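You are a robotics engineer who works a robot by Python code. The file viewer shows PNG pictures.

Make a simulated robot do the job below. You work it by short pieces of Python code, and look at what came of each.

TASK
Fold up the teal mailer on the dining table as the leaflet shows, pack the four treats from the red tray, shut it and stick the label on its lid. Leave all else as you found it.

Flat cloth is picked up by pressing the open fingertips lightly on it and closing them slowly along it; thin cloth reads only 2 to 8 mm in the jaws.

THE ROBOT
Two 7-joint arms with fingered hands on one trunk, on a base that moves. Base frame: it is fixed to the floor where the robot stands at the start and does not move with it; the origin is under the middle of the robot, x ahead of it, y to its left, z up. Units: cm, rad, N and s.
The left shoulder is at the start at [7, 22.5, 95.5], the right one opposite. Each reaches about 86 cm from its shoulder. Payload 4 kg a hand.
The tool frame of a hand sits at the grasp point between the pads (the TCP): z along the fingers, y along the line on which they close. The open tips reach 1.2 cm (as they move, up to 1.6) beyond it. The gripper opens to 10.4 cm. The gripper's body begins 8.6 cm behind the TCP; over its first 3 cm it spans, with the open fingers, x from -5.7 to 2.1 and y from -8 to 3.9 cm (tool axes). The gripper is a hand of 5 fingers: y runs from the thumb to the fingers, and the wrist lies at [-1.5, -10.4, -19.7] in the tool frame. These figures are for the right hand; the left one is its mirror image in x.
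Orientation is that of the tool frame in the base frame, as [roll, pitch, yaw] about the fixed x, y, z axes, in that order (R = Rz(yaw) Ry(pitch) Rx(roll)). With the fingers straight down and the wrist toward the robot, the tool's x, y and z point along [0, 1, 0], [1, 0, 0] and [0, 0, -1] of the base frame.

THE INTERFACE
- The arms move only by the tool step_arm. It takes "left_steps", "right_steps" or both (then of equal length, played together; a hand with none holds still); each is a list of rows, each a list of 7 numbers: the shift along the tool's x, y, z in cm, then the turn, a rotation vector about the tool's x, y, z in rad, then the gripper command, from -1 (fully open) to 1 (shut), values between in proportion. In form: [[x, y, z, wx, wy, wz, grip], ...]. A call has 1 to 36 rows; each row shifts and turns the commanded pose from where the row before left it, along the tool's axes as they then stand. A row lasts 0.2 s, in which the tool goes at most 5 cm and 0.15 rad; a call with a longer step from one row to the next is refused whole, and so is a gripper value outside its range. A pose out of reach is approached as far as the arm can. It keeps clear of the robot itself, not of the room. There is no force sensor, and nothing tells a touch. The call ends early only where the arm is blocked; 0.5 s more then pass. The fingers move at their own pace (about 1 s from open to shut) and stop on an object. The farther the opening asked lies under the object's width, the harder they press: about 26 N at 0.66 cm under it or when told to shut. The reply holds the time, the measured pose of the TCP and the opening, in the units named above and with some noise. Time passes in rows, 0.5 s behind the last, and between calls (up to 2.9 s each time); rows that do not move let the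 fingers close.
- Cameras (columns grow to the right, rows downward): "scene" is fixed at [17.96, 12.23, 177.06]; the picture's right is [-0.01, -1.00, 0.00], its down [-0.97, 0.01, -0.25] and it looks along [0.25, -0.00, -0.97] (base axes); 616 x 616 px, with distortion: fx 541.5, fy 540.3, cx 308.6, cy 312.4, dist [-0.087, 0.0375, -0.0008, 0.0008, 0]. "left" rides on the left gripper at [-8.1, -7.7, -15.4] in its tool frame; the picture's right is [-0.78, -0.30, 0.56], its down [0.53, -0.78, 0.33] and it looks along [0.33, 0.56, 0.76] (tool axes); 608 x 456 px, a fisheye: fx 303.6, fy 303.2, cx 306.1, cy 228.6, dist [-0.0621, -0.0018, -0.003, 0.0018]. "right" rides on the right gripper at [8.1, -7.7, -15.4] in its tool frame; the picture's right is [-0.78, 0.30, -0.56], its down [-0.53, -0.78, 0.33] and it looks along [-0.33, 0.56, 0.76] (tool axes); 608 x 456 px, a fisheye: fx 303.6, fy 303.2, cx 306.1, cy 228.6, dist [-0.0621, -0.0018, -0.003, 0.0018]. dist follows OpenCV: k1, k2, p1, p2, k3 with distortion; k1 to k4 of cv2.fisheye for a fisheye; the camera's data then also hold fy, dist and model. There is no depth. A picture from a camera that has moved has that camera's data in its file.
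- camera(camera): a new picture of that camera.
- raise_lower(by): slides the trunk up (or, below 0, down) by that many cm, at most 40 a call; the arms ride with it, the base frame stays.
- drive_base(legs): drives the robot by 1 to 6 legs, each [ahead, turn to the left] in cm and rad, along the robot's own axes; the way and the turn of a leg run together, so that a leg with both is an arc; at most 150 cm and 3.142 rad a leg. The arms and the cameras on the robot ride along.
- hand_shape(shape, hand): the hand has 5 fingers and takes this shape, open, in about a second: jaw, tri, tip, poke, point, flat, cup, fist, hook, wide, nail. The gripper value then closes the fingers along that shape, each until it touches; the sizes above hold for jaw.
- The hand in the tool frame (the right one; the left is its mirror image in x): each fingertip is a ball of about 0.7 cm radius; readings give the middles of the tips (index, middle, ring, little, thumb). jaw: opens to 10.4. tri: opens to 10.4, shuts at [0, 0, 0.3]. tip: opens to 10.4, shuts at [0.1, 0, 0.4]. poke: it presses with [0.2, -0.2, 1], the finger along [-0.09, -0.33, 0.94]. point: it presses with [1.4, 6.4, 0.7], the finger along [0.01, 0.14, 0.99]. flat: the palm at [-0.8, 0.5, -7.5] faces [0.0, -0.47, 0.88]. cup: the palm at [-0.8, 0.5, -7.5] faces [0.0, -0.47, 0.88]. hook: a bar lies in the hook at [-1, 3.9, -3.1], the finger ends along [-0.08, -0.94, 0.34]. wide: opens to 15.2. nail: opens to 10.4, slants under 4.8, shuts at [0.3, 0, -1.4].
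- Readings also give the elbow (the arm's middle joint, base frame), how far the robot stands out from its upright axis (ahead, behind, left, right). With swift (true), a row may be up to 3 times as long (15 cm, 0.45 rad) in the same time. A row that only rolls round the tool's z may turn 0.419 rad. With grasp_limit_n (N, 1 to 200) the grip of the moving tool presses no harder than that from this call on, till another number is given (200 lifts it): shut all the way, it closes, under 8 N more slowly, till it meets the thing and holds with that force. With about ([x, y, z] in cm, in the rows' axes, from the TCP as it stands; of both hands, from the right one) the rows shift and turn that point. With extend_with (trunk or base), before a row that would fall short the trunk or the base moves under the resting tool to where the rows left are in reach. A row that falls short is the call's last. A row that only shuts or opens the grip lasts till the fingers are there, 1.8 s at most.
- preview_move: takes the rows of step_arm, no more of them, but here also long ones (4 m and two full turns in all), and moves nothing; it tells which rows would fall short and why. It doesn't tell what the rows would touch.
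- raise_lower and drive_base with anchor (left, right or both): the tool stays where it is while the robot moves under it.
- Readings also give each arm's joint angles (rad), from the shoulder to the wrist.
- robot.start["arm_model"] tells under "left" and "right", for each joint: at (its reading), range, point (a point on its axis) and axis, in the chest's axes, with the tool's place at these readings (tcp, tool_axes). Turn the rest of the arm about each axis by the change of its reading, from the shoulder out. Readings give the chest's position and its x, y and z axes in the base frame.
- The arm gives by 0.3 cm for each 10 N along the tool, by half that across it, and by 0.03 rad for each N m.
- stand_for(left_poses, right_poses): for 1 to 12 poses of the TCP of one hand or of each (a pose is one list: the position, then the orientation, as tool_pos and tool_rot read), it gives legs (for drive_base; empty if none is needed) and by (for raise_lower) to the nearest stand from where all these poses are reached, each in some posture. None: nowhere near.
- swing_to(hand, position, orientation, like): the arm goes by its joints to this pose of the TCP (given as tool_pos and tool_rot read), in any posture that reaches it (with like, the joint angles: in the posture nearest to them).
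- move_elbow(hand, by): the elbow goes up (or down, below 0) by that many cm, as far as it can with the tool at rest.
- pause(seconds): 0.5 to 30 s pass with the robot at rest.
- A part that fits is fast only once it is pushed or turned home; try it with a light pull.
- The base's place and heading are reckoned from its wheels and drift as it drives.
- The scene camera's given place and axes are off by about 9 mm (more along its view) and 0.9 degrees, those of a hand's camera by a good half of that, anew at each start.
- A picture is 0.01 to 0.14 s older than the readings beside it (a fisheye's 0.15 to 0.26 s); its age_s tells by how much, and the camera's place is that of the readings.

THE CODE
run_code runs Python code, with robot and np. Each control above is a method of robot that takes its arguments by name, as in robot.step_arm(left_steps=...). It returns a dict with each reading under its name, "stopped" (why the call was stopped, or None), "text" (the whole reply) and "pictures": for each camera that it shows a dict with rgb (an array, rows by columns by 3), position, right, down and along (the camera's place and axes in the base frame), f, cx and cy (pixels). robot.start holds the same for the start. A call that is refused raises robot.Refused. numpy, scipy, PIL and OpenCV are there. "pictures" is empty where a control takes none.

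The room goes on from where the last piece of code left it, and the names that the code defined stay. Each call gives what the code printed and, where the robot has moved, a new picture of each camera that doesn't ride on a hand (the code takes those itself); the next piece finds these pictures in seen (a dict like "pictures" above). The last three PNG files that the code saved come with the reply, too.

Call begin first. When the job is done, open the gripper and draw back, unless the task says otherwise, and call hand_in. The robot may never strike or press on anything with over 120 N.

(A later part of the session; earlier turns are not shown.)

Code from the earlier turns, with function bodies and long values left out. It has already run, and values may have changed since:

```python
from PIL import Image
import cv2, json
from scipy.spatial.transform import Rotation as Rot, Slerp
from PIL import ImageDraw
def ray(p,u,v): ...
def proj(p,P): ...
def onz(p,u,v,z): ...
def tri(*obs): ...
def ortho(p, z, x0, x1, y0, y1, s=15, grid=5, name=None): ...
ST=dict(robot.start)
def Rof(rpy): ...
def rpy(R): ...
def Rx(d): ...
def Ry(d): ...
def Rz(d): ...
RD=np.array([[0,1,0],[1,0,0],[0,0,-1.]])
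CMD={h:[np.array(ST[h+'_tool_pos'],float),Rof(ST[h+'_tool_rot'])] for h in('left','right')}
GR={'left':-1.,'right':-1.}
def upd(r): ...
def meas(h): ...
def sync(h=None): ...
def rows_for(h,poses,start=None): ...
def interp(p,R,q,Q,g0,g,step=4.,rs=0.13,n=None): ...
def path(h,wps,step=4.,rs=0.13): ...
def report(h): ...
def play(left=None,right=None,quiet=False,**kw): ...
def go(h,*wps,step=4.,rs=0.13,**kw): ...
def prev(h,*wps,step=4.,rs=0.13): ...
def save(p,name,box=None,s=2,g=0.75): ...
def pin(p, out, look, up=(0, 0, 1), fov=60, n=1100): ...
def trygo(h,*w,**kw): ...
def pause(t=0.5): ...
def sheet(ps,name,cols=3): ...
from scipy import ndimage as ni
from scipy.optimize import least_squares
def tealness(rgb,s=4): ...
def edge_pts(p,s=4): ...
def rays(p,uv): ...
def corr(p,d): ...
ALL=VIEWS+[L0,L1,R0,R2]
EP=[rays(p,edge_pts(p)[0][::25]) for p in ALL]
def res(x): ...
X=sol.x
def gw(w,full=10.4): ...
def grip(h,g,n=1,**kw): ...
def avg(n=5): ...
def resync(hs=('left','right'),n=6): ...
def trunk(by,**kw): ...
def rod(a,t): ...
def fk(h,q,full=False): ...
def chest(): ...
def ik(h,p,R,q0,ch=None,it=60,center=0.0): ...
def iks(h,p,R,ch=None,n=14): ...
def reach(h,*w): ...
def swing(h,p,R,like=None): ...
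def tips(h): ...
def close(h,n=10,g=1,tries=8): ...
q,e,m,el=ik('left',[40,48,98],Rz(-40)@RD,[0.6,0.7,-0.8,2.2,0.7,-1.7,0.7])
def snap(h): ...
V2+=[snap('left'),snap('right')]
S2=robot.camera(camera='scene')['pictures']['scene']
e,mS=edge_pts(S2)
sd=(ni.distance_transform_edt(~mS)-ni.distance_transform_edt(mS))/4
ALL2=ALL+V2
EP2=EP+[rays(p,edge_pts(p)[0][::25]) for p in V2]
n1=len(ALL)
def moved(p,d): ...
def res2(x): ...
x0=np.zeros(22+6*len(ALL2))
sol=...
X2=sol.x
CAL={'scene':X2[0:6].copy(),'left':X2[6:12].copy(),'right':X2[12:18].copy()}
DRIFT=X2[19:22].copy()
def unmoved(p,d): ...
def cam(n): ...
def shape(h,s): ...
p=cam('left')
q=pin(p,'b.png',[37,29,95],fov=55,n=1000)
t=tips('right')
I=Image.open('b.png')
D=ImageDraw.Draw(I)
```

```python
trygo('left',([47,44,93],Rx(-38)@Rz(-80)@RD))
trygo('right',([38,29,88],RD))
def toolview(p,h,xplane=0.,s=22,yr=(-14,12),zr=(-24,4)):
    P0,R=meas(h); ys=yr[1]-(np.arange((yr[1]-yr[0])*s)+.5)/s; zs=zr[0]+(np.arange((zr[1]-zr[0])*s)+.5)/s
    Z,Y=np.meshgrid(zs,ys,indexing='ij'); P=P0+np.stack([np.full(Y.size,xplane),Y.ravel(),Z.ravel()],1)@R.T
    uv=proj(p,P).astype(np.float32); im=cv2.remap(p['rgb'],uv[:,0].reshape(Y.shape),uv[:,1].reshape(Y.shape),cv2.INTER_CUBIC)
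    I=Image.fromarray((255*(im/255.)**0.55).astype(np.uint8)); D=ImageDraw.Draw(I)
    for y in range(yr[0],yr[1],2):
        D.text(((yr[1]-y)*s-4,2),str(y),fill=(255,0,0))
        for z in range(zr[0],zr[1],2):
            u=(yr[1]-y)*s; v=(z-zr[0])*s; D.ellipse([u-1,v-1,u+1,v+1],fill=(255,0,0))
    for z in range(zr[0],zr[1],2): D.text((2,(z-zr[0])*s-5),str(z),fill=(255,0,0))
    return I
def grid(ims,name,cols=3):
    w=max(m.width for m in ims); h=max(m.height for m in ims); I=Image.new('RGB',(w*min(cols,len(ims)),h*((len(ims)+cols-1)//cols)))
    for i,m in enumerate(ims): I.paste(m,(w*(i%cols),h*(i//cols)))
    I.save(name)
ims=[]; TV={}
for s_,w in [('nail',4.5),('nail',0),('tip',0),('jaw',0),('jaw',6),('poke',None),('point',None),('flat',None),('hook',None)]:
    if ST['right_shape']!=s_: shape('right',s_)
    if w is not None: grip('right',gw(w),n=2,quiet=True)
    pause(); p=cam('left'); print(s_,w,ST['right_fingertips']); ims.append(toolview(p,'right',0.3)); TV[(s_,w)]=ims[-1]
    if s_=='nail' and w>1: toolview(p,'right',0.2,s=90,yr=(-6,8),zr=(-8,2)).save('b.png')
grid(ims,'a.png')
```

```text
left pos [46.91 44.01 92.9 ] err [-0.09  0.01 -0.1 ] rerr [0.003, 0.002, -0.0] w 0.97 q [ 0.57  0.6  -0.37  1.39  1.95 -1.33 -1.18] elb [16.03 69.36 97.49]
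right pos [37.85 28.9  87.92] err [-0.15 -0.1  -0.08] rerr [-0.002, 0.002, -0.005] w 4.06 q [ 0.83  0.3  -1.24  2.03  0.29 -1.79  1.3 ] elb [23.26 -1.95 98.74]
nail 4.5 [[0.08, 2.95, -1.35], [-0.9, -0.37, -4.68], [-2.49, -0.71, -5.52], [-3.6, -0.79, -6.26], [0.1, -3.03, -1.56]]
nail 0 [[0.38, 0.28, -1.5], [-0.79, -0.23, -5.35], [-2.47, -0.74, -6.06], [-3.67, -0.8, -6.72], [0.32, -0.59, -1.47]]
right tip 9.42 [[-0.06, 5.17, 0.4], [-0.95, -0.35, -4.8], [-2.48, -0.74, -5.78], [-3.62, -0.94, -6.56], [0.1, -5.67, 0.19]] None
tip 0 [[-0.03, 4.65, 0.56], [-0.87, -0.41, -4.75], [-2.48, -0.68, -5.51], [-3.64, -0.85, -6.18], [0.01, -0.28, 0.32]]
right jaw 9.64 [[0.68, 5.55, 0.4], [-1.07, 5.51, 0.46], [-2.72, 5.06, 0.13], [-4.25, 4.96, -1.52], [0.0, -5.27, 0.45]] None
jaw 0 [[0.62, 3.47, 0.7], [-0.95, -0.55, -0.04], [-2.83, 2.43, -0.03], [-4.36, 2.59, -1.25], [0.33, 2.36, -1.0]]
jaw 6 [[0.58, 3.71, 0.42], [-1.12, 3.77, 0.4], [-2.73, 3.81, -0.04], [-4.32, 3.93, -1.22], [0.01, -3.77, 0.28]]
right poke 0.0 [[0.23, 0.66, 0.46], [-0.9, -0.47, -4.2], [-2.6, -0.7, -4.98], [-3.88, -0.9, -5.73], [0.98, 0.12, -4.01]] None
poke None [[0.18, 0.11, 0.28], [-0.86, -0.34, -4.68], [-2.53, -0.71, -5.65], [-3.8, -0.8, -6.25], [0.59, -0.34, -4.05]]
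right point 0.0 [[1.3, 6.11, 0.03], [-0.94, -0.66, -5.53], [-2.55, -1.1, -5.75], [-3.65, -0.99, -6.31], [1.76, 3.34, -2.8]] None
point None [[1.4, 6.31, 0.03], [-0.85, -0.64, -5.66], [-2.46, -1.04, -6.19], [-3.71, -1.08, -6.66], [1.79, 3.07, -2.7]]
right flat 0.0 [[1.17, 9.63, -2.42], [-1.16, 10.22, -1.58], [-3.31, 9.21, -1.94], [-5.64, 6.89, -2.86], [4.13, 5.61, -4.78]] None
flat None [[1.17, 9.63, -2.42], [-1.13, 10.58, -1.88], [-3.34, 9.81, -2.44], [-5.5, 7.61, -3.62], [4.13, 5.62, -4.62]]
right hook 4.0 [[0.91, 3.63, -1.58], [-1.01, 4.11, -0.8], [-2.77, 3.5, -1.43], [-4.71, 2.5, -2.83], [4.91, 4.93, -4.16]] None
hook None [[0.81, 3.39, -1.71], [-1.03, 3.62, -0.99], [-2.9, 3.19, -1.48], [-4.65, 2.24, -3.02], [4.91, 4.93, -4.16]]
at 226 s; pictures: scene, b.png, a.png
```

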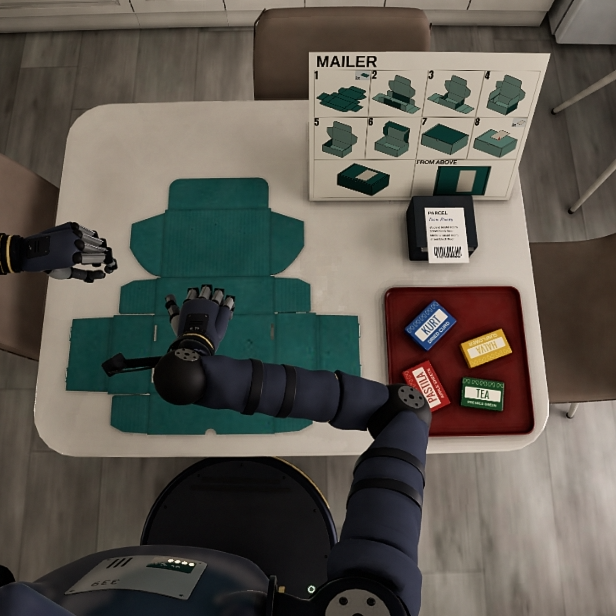

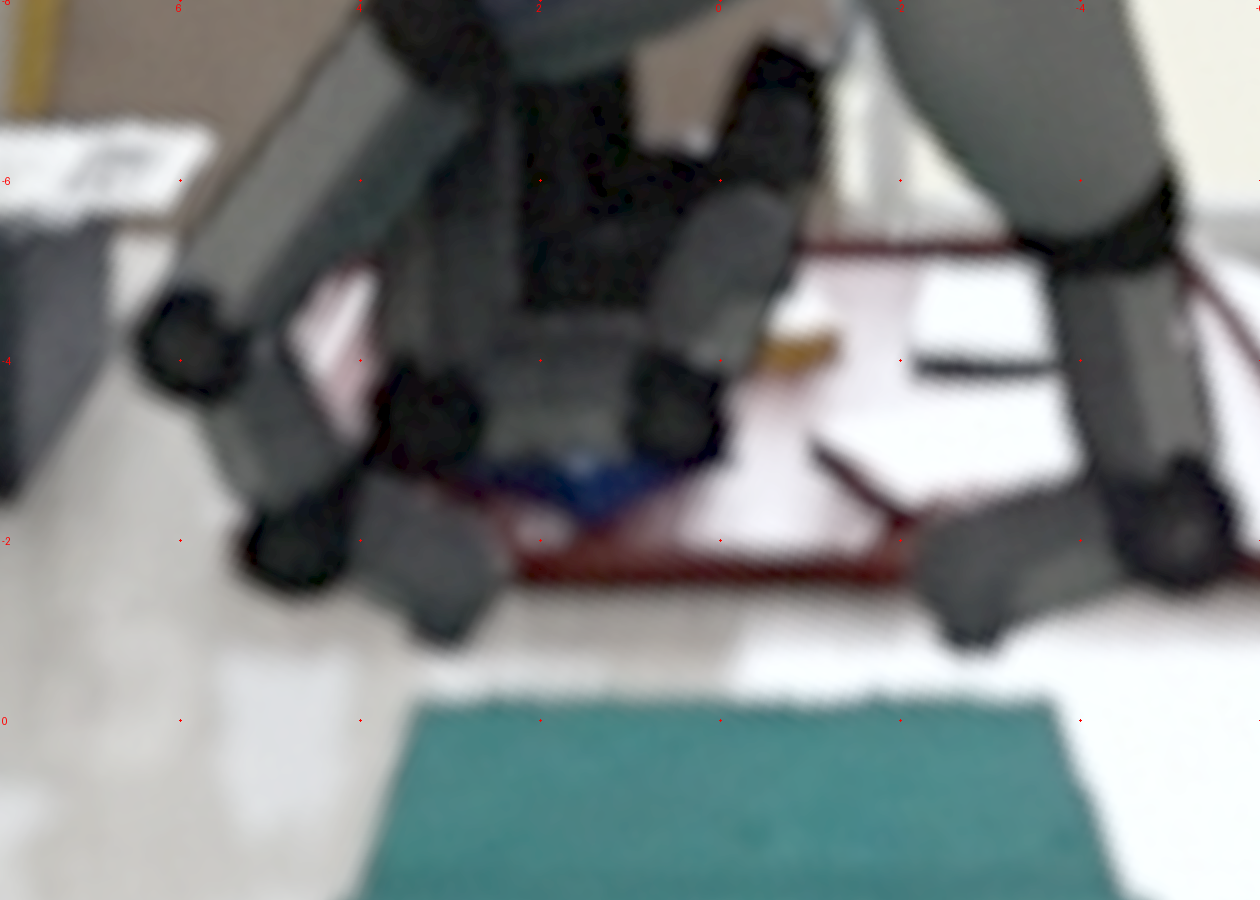

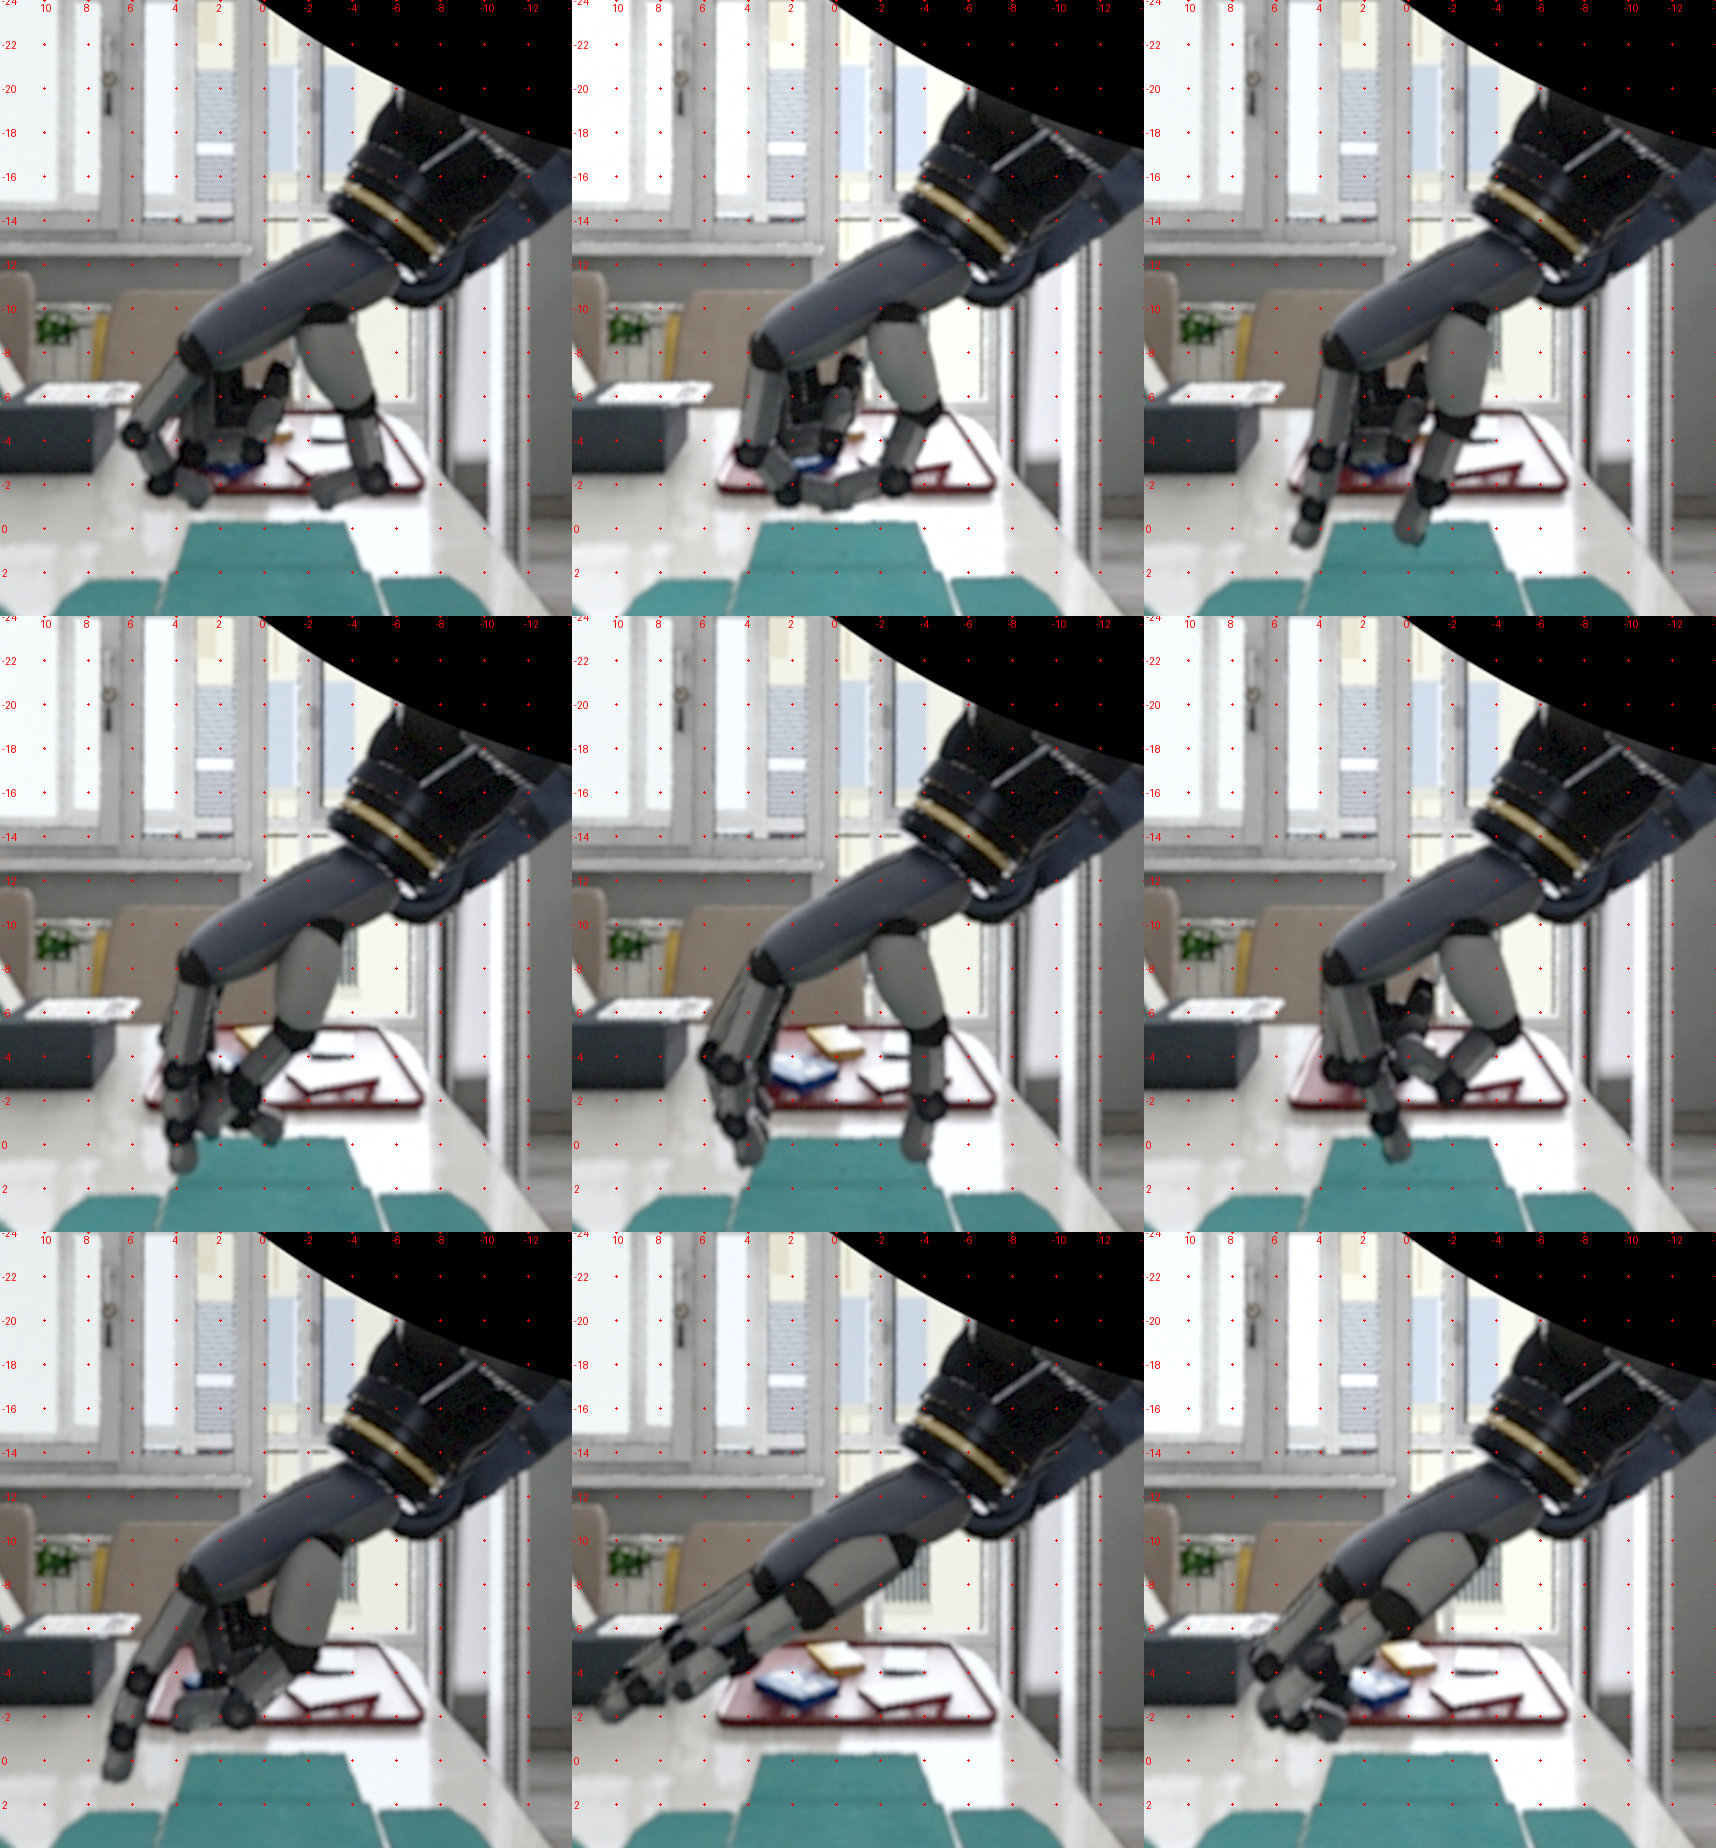

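```python
shape('right','nail'); pause(1.5)
trygo('right',([30,8,90],Rz(20)@RD)); grip('right',gw(4.4),n=2)
shape('left','jaw'); pause(1.5)
trygo('left',([38,42,82],Rz(-90)@RD,gw(7)))
trygo('left',([40,36,77.2],Rz(-90)@RD),step=2); resync(n=6)
def probe(h,z0,z1,dz=0.1,n=3):
    p=CMD[h][0].copy()
    for z in np.arange(z0,z1-1e-6,-dz):
        p[2]=z; ok=go(h,(p,None),quiet=True); zs=[]
        for _ in range(n): pause(0.5); zs.append(meas(h)[0][2])
        print('%.2f meas %.2f d %.2f'%(z,np.mean(zs),np.mean(zs)-z),np.array(ST[h+'_fingertips'])[[0,1,4]].ravel(),np.round(Rot.from_matrix(meas(h)[1]@CMD[h][1].T).as_rotvec(),3).tolist())
        if not ok or np.mean(zs)-z>0.3: break
probe('left',76.7,75.8,0.15)
```

```text
right nail 9.6 [[0.06, 5.46, 0.39], [-0.9, -0.3, -4.6], [-2.55, -0.76, -5.29], [-3.89, -0.84, -5.83], [0.64, -5.4, 0.34]] None
right pos [30.04  7.84 89.97] err [ 0.04 -0.16 -0.03] rerr [-0.001, 0.003, -0.003] w 10.03 q [ 0.67  1.28 -1.06  2.51  0.64 -1.12  0.94] elb [  6.64 -24.49 111.65]
right pos [30.05  7.86 89.95] err [ 0.05 -0.14 -0.05] rerr [-0.001, 0.003, -0.003] w 4.41 q [ 0.67  1.28 -1.06  2.51  0.63 -1.12  0.94] elb [  6.53 -24.78 111.37]
left jaw 9.49 [[-0.57, 5.8, 0.3], [1.08, 5.67, 0.37], [2.72, 5.23, 0.18], [4.31, 4.74, -1.4], [-0.1, -5.82, 0.19]] None
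left pos [38.16 41.99 81.97] err [ 0.16 -0.01 -0.03] rerr [0.006, -0.002, 0.006] w 7.32 q [ 0.55  0.68 -0.73  1.77  1.35 -1.31 -0.89] elb [15.17 71.22 97.88]
left pos [39.9  36.02 77.21] err [-0.1   0.02  0.01] rerr [-0.001, 0.002, 0.003] w 7.38 q [ 0.58  0.5  -0.82  1.58  1.24 -1.24 -0.91] elb [17.53 65.56 95.28]
left bias [-0.11  0.05  0.03]
right bias [ 0.05 -0.15 -0.06]
76.70 meas 76.70 d 0.00 [-0.59  4.27  0.42  1.02  4.2   0.42  0.03 -4.32  0.41] [0.0, -0.0, -0.0]
76.55 meas 76.43 d -0.12 [-0.59  4.27  0.42  1.02  4.2   0.42  0.03 -4.32  0.41] [0.0, -0.0, -0.0]
76.40 meas 76.40 d 0.00 [-0.55  3.4   0.4   1.09  3.72  0.43 -0.12 -2.76  0.29] [-0.001, -0.0, -0.002]
76.25 meas 76.39 d 0.14 [-0.63  4.24  0.47  1.14  4.1   0.4   0.   -4.29  0.36] [-0.006, -0.001, -0.0]
76.10 meas 76.36 d 0.26 [-0.63  4.24  0.47  1.09  4.49  0.36  0.   -4.29  0.36] [-0.009, -0.004, 0.001]
75.95 meas 76.37 d 0.42 [-0.63  4.24  0.47  1.15  4.29  0.43  0.   -4.29  0.36] [-0.016, -0.007, -0.001]
at 253 s; pictures: scene
```

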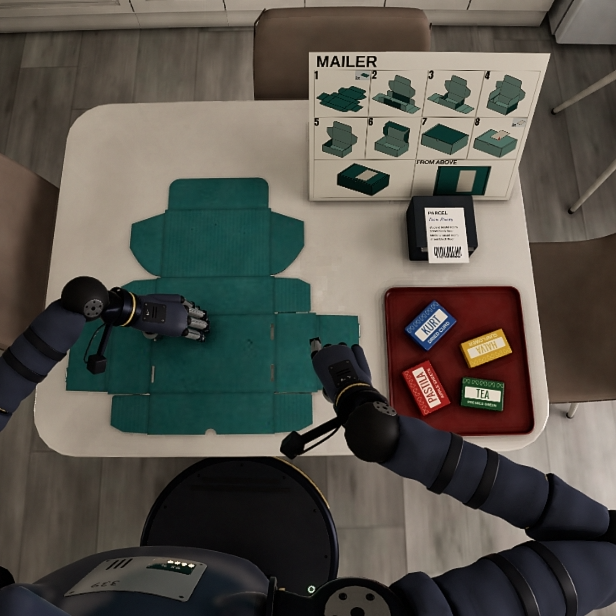

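```python
def at(P,R,pt): return np.array(P,float)-R@np.array(pt,float)
Rn=Ry(-4)@Rz(1)@RD; TN=np.array([0.1,-2.85,-0.8])
print(ST['right_fingertips'])
if trygo('right',(at([20.2,22.5,82],Rn,TN),Rn)) and trygo('right',(at([20.2,22.5,76],Rn,TN),Rn),step=2):
    resync(['right'],n=4); z=at([20.2,22.5,75.07],Rn,TN)[2]; print('expected',z)
    probe('right',z+0.45,z-0.5,0.15)
    save(cam('right'),'a.png'); save(cam('left'),'b.png')
```

```text
[[0.11, 2.84, -1.35], [-0.88, -0.33, -4.72], [-2.45, -0.75, -5.51], [-3.66, -0.78, -6.26], [0.13, -3.03, -1.47]]
NOT REACHED right hand would fall short: row 1, 2, 3, 4, 5 (row 1: joint 4 at its end (1 is at the shoulder); short by 3.1 cm and 0.052 rad; another posture of the arm reaches the last pose; with extend_with the robot looks for a place from which the rows are in reach)
right fingertips at the last pose, as now bent (base frame): [[25.7, 22.7, 83.0], [22.3, 21.6, 86.0], [21.9, 20.0, 86.8], [21.8, 18.8, 87.5], [19.8, 22.6, 82.6]]
at 253 s; pictures: scene
```

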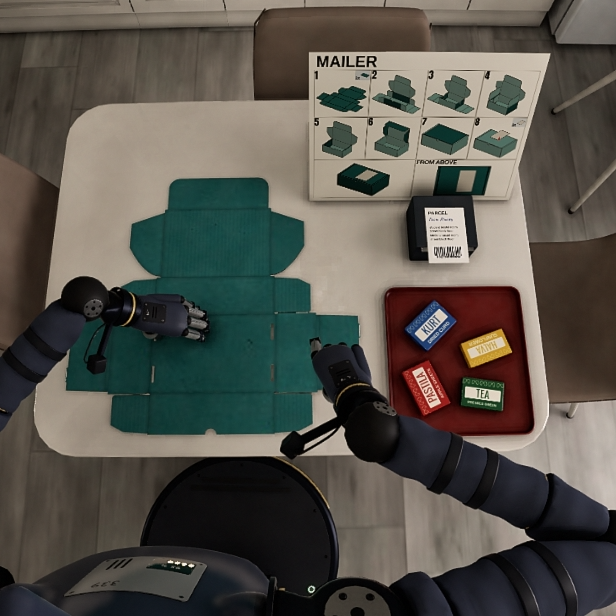

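```python
if trygo('right',([30,12,81],Rz(15)@RD),(at([20.2,22.5,78.5],Rn,TN),Rn)) and trygo('right',(at([20.2,22.5,76],Rn,TN),Rn),step=2):
    resync(['right'],n=4); z=at([20.2,22.5,75.07],Rn,TN)[2]; print('expected',z)
    probe('right',z+0.45,z-0.5,0.15)
    save(cam('right'),'a.png'); save(cam('left'),'b.png')
```

```text
right pos [23.21 22.6  77.81] err [ 0.11  0.15 -0.09] rerr [0.004, -0.001, -0.0] w 4.46 q [ 0.29  0.56 -1.38  2.31 -0.32 -1.65  1.35] elb [ 7.86 -9.65 91.86]
right pos [23.21 22.61 75.29] err [ 0.11  0.16 -0.11] rerr [0.002, 0.001, -0.0] w 4.46 q [ 0.28  0.57 -1.41  2.23 -0.34 -1.58  1.39] elb [  7.49 -10.1   92.26]
right bias [ 0.11  0.16 -0.08]
expected 74.47084617268688
74.92 meas 74.82 d -0.10 [ 0.11  2.84 -1.35 -0.88 -0.33 -4.72  0.13 -3.03 -1.47] [0.0, 0.0, -0.0]
74.77 meas 74.65 d -0.12 [ 0.11  2.84 -1.35 -0.88 -0.33 -4.72  0.13 -3.03 -1.47] [-0.002, -0.0, -0.0]
74.62 meas 74.66 d 0.04 [ 0.11  2.84 -1.35 -0.88 -0.33 -4.72  0.13 -3.03 -1.47] [0.0, 0.0, -0.0]
74.47 meas 74.45 d -0.02 [ 0.11  2.84 -1.35 -0.88 -0.33 -4.72  0.13 -3.03 -1.47] [0.0, 0.0, -0.0]
74.32 meas 74.40 d 0.08 [ 0.11  2.84 -1.35 -0.88 -0.33 -4.72  0.13 -3.03 -1.47] [0.001, 0.001, 0.002]
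74.17 meas 74.39 d 0.22 [ 0.11  2.84 -1.35 -0.88 -0.33 -4.72  0.11 -2.96 -1.44] [-0.001, 0.001, 0.0]
74.02 meas 74.38 d 0.36 [ 0.11  2.84 -1.35 -0.88 -0.33 -4.72  0.11 -2.96 -1.44] [0.001, 0.002, 0.001]
at 273 s; pictures: scene, a.png, b.png
```

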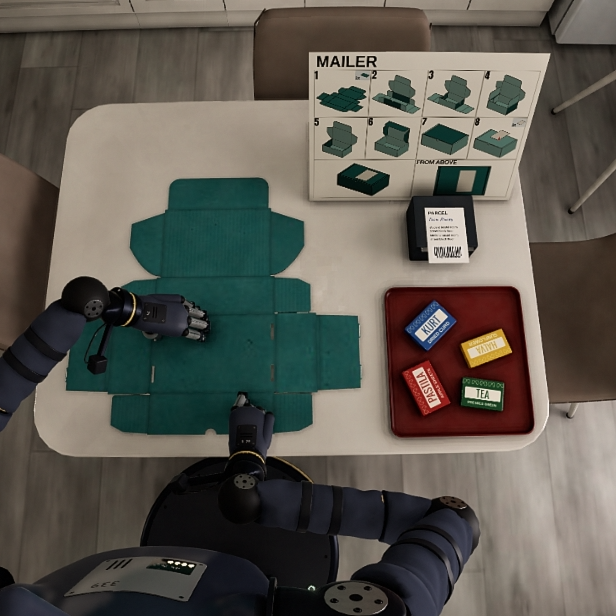

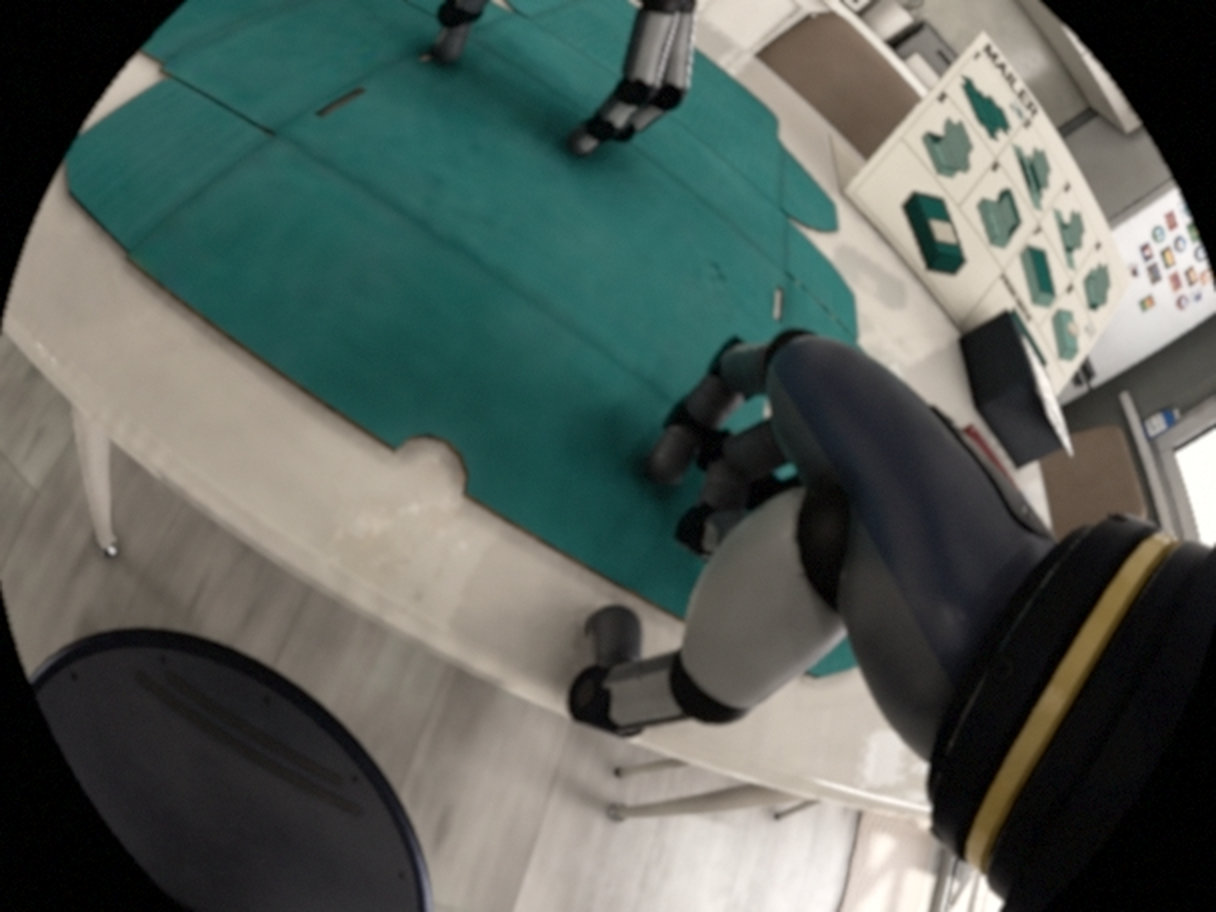

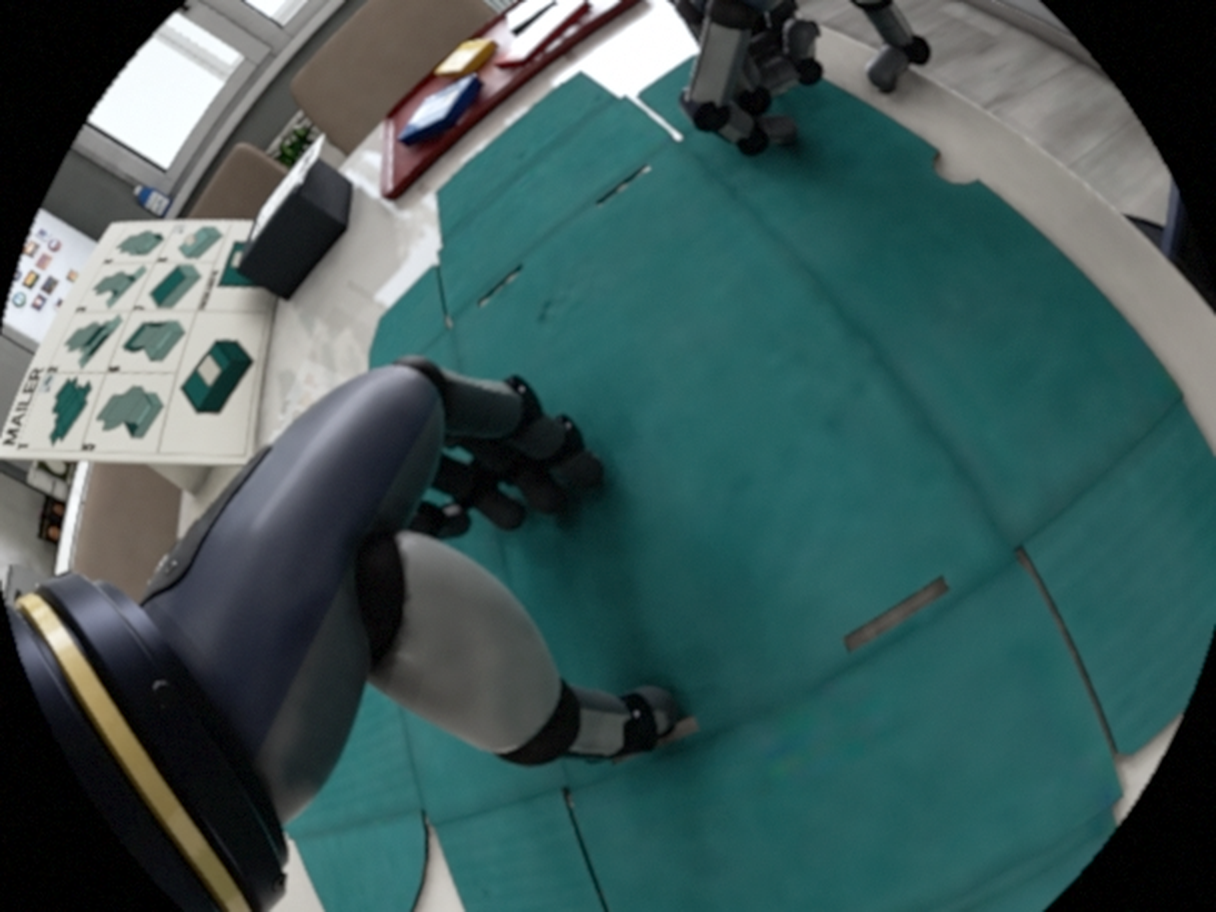

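```python
def stat(h,n=3,tag=''):
    a=avg(n)[h]; print(tag,h,'cmd',CMD[h][0],'d',a[0]-CMD[h][0],'r',np.round(Rot.from_matrix(a[1]@CMD[h][1].T).as_rotvec(),3).tolist(),'idx',ST[h+'_fingertips'][0],'th',ST[h+'_fingertips'][4])
Rn=Ry(-8)@Rz(1)@RD
go('right',(at([20.6,22.5,75.5],Rn,TN),Rn),quiet=True)
go('right',(at([20.6,22.5,74.85],Rn,TN),Rn),quiet=True); stat('right')
ims=[]
for x in (21.2,21.5,21.8,22.1,22.4):
    go('right',(at([x,22.5,74.85],Rn,TN),Rn),quiet=True); stat('right',tag=x)
    p=cam('right'); pin(p,'t.png',[21.9,23.5,75.2],up=(1,0,0.3),fov=25,n=500); ims.append(Image.open('t.png').copy())
grid(ims,'a.png')
```

```text
right cmd [23.53 22.45 74.45] d [-0.16 -0.08  0.13] r [-0.003, -0.001, 0.003] idx [0.11, 2.84, -1.35] th [0.04, -3.0, -1.48]
21.2 right cmd [24.13 22.45 74.45] d [-0.22 -0.04  0.23] r [-0.003, -0.001, 0.003] idx [0.11, 2.84, -1.35] th [0.04, -3.0, -1.48]
21.5 right cmd [24.43 22.45 74.45] d [-0.31  0.02  0.28] r [-0.001, -0.001, 0.001] idx [0.11, 2.84, -1.35] th [0.04, -3.0, -1.48]
21.8 right cmd [24.73 22.45 74.45] d [-0.51 -0.03  0.11] r [-0.002, 0.001, 0.005] idx [0.11, 2.84, -1.35] th [0.1, -2.95, -1.5]
22.1 right cmd [25.03 22.45 74.45] d [-0.51 -0.06  0.21] r [-0.002, 0.001, 0.005] idx [0.11, 2.84, -1.35] th [0.12, -2.79, -1.43]
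22.4 right cmd [25.33 22.45 74.45] d [-0.54 -0.12  0.26] r [-0.003, 0.002, 0.004] idx [0.11, 2.84, -1.35] th [0.04, -3.05, -1.45]
at 287 s; pictures: scene, t.png, a.png
```

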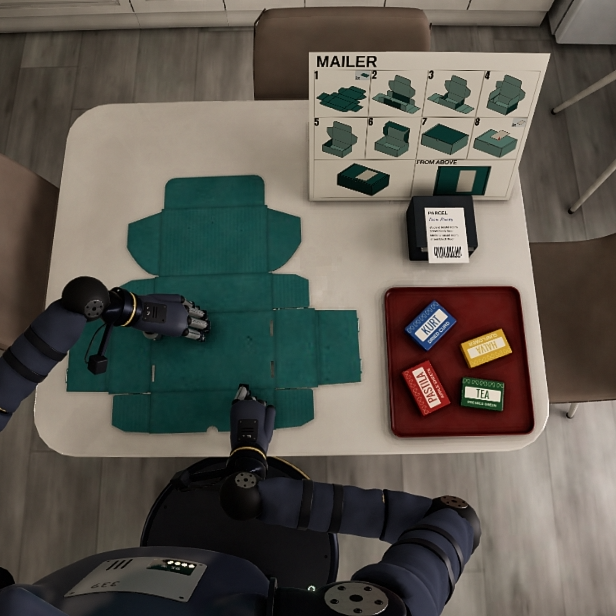

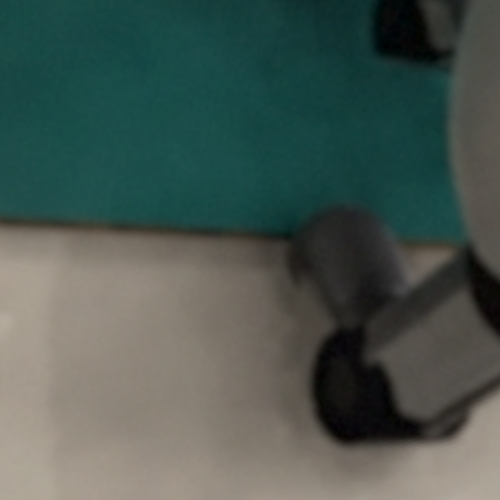

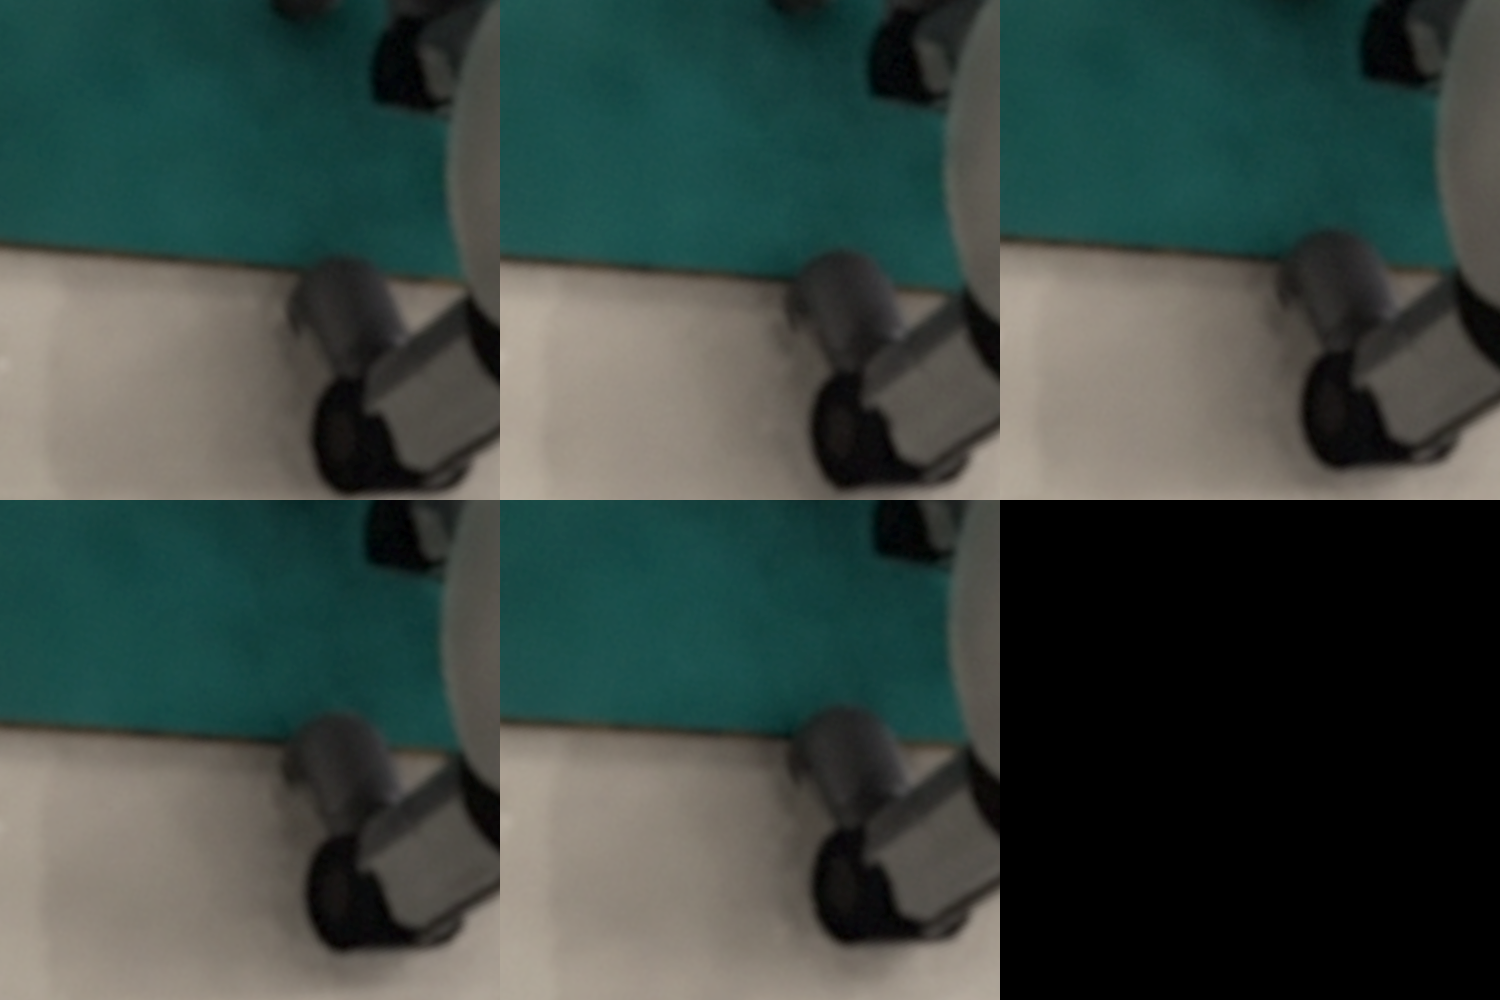

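```python
ims=[]
for x,z in ((22.5,75.2),(22.6,75.5),(22.7,75.9),(22.9,76.5)):
    go('right',(at([x,22.5,z],Rn,TN),Rn),quiet=True); stat('right',n=2,tag=x)
    p=cam('left'); pin(p,'t.png',[24,24,75.5],fov=35,n=500); ims.append(Image.open('t.png').copy())
    p=cam('right'); pin(p,'t.png',[21.9,24.5,75.2],up=(1,0,0.3),fov=35,n=500); ims.append(Image.open('t.png').copy())
grid(ims[0::2]+ims[1::2],'a.png',4)
import os; os.remove('t.png')
```

```text
22.5 right cmd [25.43 22.45 74.8 ] d [-0.41 -0.13  0.02] r [-0.003, -0.003, 0.003] idx [0.11, 2.84, -1.35] th [0.04, -3.05, -1.45]
22.6 right cmd [25.53 22.45 75.1 ] d [-0.43  0.01  0.03] r [-0.004, -0.003, 0.002] idx [0.11, 2.84, -1.35] th [0.04, -3.05, -1.45]
22.7 right cmd [25.63 22.45 75.5 ] d [-0.17 -0.05  0.06] r [-0.003, -0.005, 0.002] idx [0.11, 2.84, -1.35] th [0.19, -2.89, -1.47]
22.9 right cmd [25.83 22.45 76.1 ] d [-0.27  0.05 -0.12] r [-0.003, -0.005, 0.002] idx [0.11, 2.84, -1.35] th [0.19, -2.89, -1.47]
at 294 s; pictures: scene, a.png
```

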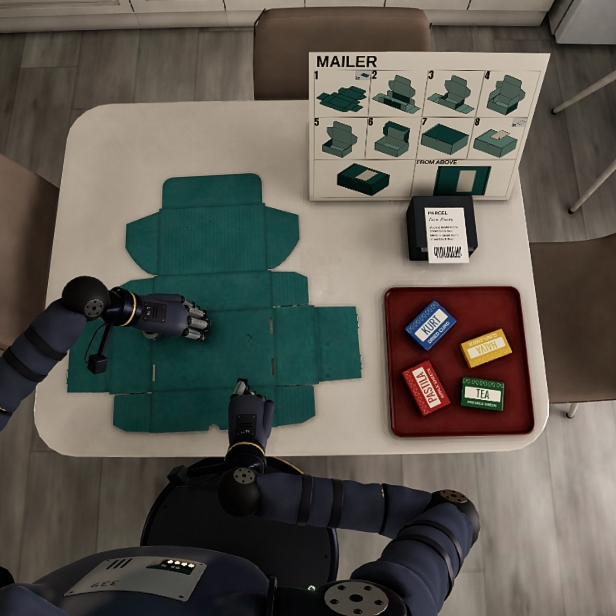

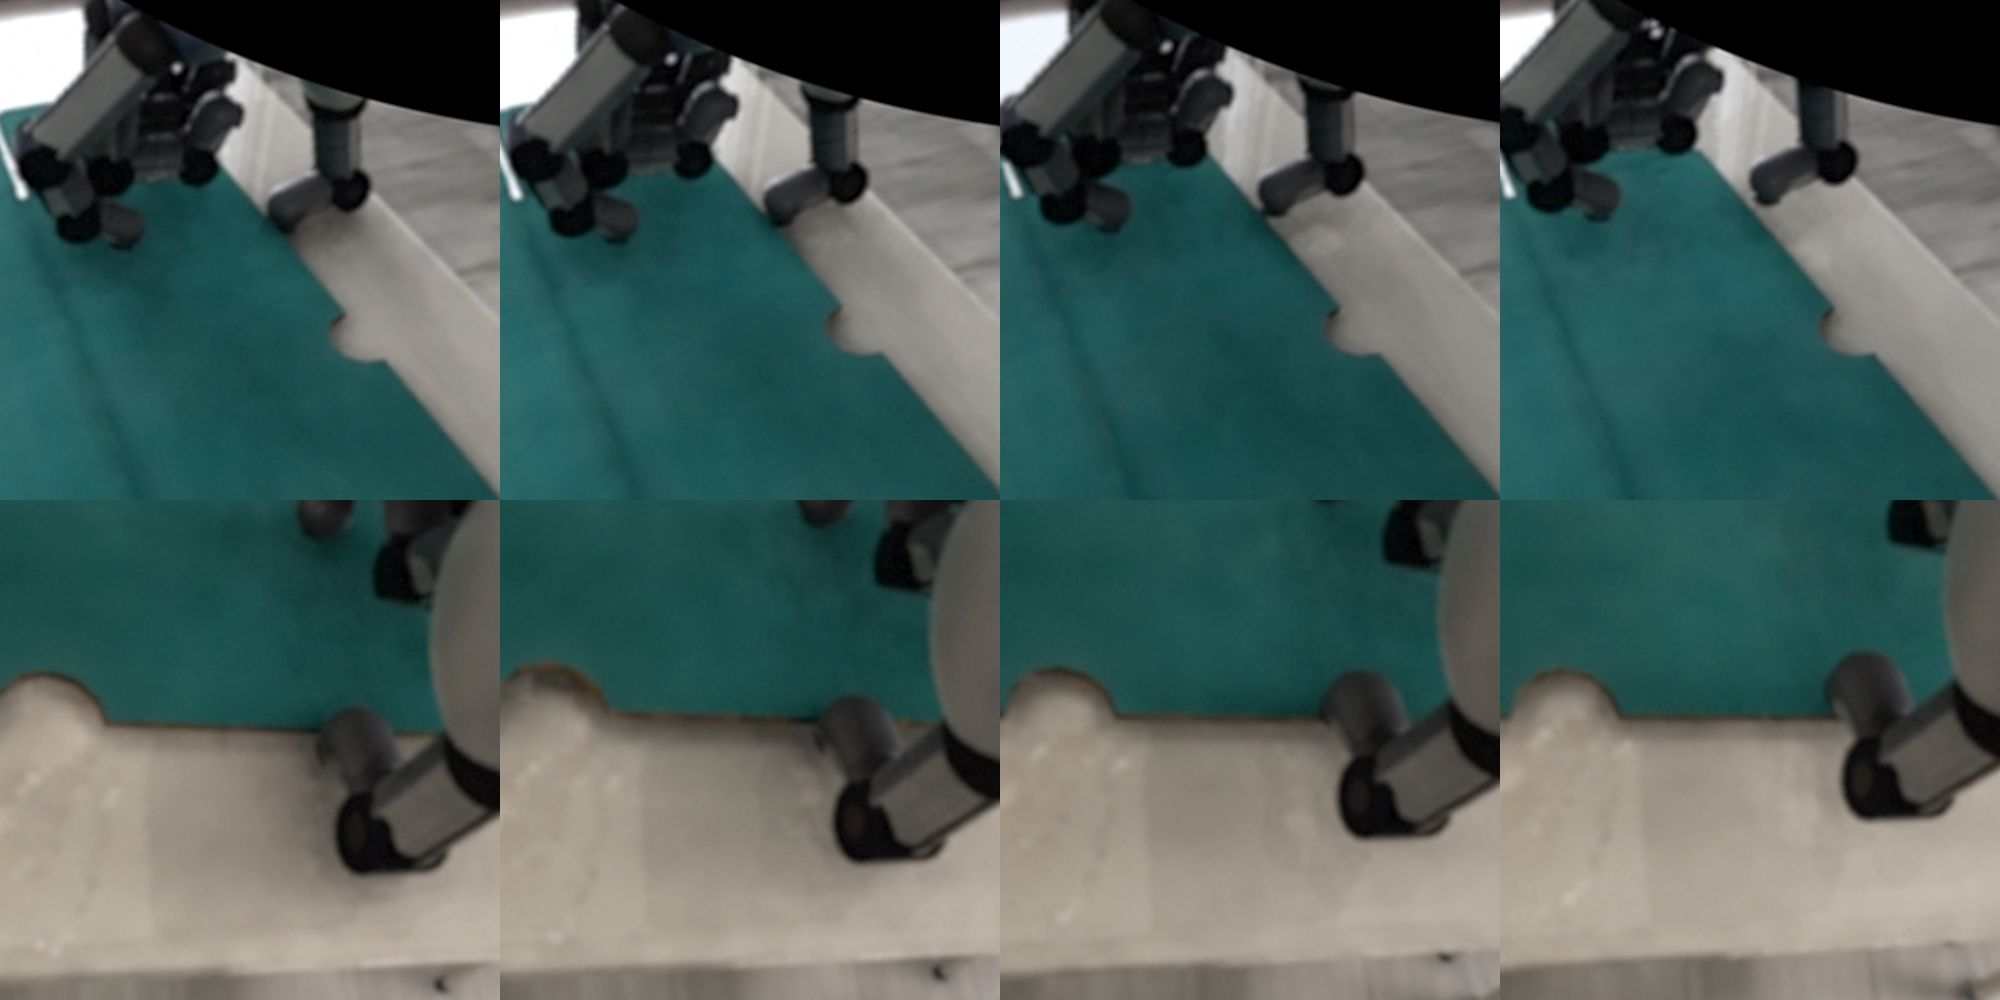

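```python
ZT=75.05; TH=0.2; A_=7.68; B_=11.82
def T4(R=np.eye(3),t=(0,0,0)):
    M=np.eye(4); M[:3,:3]=R; M[:3,3]=t; return M
# each panel frame: x outward from its hinge, y along the hinge, z = inner face normal
def child(M,o,yaw,ang): return M@T4(Rz(yaw),(o[0],o[1],0))@T4(Ry(-ang))
def rect(l,h): return [(0,-h),(l,-h),(l,h),(0,h)]
BOX=dict(x=37.05,y=29.45,yaw=1.2,F=0,Bk=0,lid=0,tuck=0,dL=0,dR=0,eFL=0,eFR=0,eBL=0,eBR=0,sL=0,sR=0,iL=0,iR=0)
def panels(b):
    M=T4(Rz(b['yaw']),(b['x'],b['y'],ZT+TH/2+b.get('z',0))); P={}
    P['base']=(M,[(-A_,-B_),(A_,-B_),(A_,B_),(-A_,B_)])
    F=child(M,(-A_,0),180,b['F']); P['F']=(F,rect(7.62,11.8))
    K=child(M,(A_,0),0,b['Bk']); P['Bk']=(K,rect(7.85,11.75))
    def ear(s): return [(0,s*0.25),(7.05,s*0.35),(7.05,s*5.9),(4.7,s*7.2),(0,s*7.4)]
    P['eFL']=(child(F,(0,-11.75),-90,b['eFL']),ear(1)); P['eFR']=(child(F,(0,11.75),90,b['eFR']),ear(-1))
    P['eBL']=(child(K,(0,11.75),90,b['eBL']),ear(-1)); P['eBR']=(child(K,(0,-11.75),-90,b['eBR']),ear(1))
    L=child(K,(7.85,0),0,b['lid']); P['lid']=(L,rect(14.85,10.95))
    P['tuck']=(child(L,(14.85,0),0,b['tuck']),[(0,-10.4),(5.5,-10.4),(6.7,-9.9),(7.15,-8.8),(7.15,8.8),(6.7,9.9),(5.5,10.4),(0,10.4)])
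    def dust(s): return [(0,s*0.3),(1.2,s*0.45),(2.7,s*1.1),(4.6,s*3.1),(6.75,s*6.5),(6.75,s*11.8),(0,s*14.15)]
    P['dL']=(child(L,(0,10.95),90,b['dL']),dust(-1)); P['dR']=(child(L,(0,-10.95),-90,b['dR']),dust(1))
    for n,s in(('L',1),('R',-1)):
        S=child(M,(0,s*B_),90*s,b['s'+n]); P['s'+n]=(S,rect(8.0,7.68))
        Q=child(S,(8.0,0),0,b['i'+n]/2); P['p'+n]=(Q,rect(0.55,7.25))
        P['i'+n]=(child(Q,(0.55,0),0,b['i'+n]/2),[(0,-7.25),(7.7,-7.0),(7.7,7.0),(0,7.25)])
    return P
def ppt(b,name,x,y,z=0): return (panels(b)[name][0]@np.array([x,y,z,1.]))[:3]
def polys(b): return {k:(M@np.array([[x,y,0,1.] for x,y in pl]).T).T[:,:3] for k,(M,pl) in panels(b).items()}
def over(p,b,name=None,box=None,s=2,pts=None,only=None,g=0.7):
    I=Image.fromarray((255*(p['rgb']/255.)**g).astype(np.uint8)); o=(0,0)
    if box: I=I.crop(box); o=box[:2]
    I=I.resize((int(I.width*s),int(I.height*s)),Image.LANCZOS); D=ImageDraw.Draw(I)
    if b is not None:
      for k,V in polys(b).items():
        if only and k not in only: continue
        for i in range(len(V)):
            L=V[i]+(V[(i+1)%len(V)]-V[i])*np.linspace(0,1,max(2,int(np.linalg.norm(V[(i+1)%len(V)]-V[i])*2.5)))[:,None]
            for u,v in (proj(p,L)-o+.5)*s: D.ellipse([u-1,v-1,u+1,v+1],fill=(255,220,0))
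    if pts is not None:
        for u,v in (proj(p,pts)-o+.5)*s: D.ellipse([u-4,v-4,u+4,v+4],outline=(255,0,0))
    if name: I.save(name)
    return I
def tealmask(p):
    f=cv2.GaussianBlur(p['rgb'].astype(np.float32),(0,0),0.7); R_,G_,B2=f[...,0],f[...,1],f[...,2]
    teal=(G_>R_*1.35+2)&(B2>R_*1.25+2)&(B2>0.7*G_)&(B2<1.15*G_)
    bg=(R_>105)&(abs(R_-G_)<30)&(abs(R_-B2)<50)
    return teal,bg
def render(p,b,s=2):
    m=np.zeros((p['rgb'].shape[0]*s,p['rgb'].shape[1]*s),np.uint8)
    for k,V in polys(b).items():
        n=2 if p['model']!='fisheye' else 6
        L=np.concatenate([V[i]+(V[(i+1)%len(V)]-V[i])*(np.arange(n)/n)[:,None] for i in range(len(V))])
        cv2.fillPoly(m,[np.round(((proj(p,L)+.5)*s-.5)*16).astype(np.int32)],255,lineType=cv2.LINE_8,shift=4)
    return cv2.resize(m,None,fx=1/s,fy=1/s,interpolation=cv2.INTER_AREA)/255.
from scipy.optimize import minimize
def fit(ps,b,keys,show=True):
    Ms=[tealmask(p) for p in ps]; sc=np.array([0.4 if k in'xyz' else 1.2 if k=='yaw' else 8. for k in keys])
    def cost(x):
        c=dict(b); c.update({k:b[k]+v for k,v in zip(keys,x*sc)}); t=0
        for p,(te,bg) in zip(ps,Ms):
            m=render(p,c); t+=(((1-m)*te).sum()+(m*bg).sum())*(1 if p['model']!='fisheye' else 0.25)
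        return t
    n=len(keys); r=minimize(cost,np.zeros(n),method='Nelder-Mead',options=dict(initial_simplex=np.vstack([np.zeros(n),np.eye(n)]),xatol=0.03,fatol=0.5,maxfev=130*n))
    c=dict(b); c.update({k:round(float(b[k]+v),2) for k,v in zip(keys,r.x*sc)})
    if show: print({k:c[k] for k in keys},round(r.fun))
    return c
go('right',([25,18,81],Rz(10)@RD))
S=cam('scene'); BOX=fit([S],BOX,['x','y','yaw']); over(S,BOX,'a.png',(40,150,400,460),4)
```

```text
right pos [24.82 17.93 80.97] err [-0.18 -0.07 -0.03] rerr [0.002, -0.006, 0.003] w 4.46 q [ 0.41  0.79 -1.29  2.44 -0.01 -1.51  1.23] elb [  9.09 -15.66  97.59]
{'x': 37.78, 'y': 29.49, 'yaw': 3.48} 3533
at 295 s; pictures: scene, a.png
```

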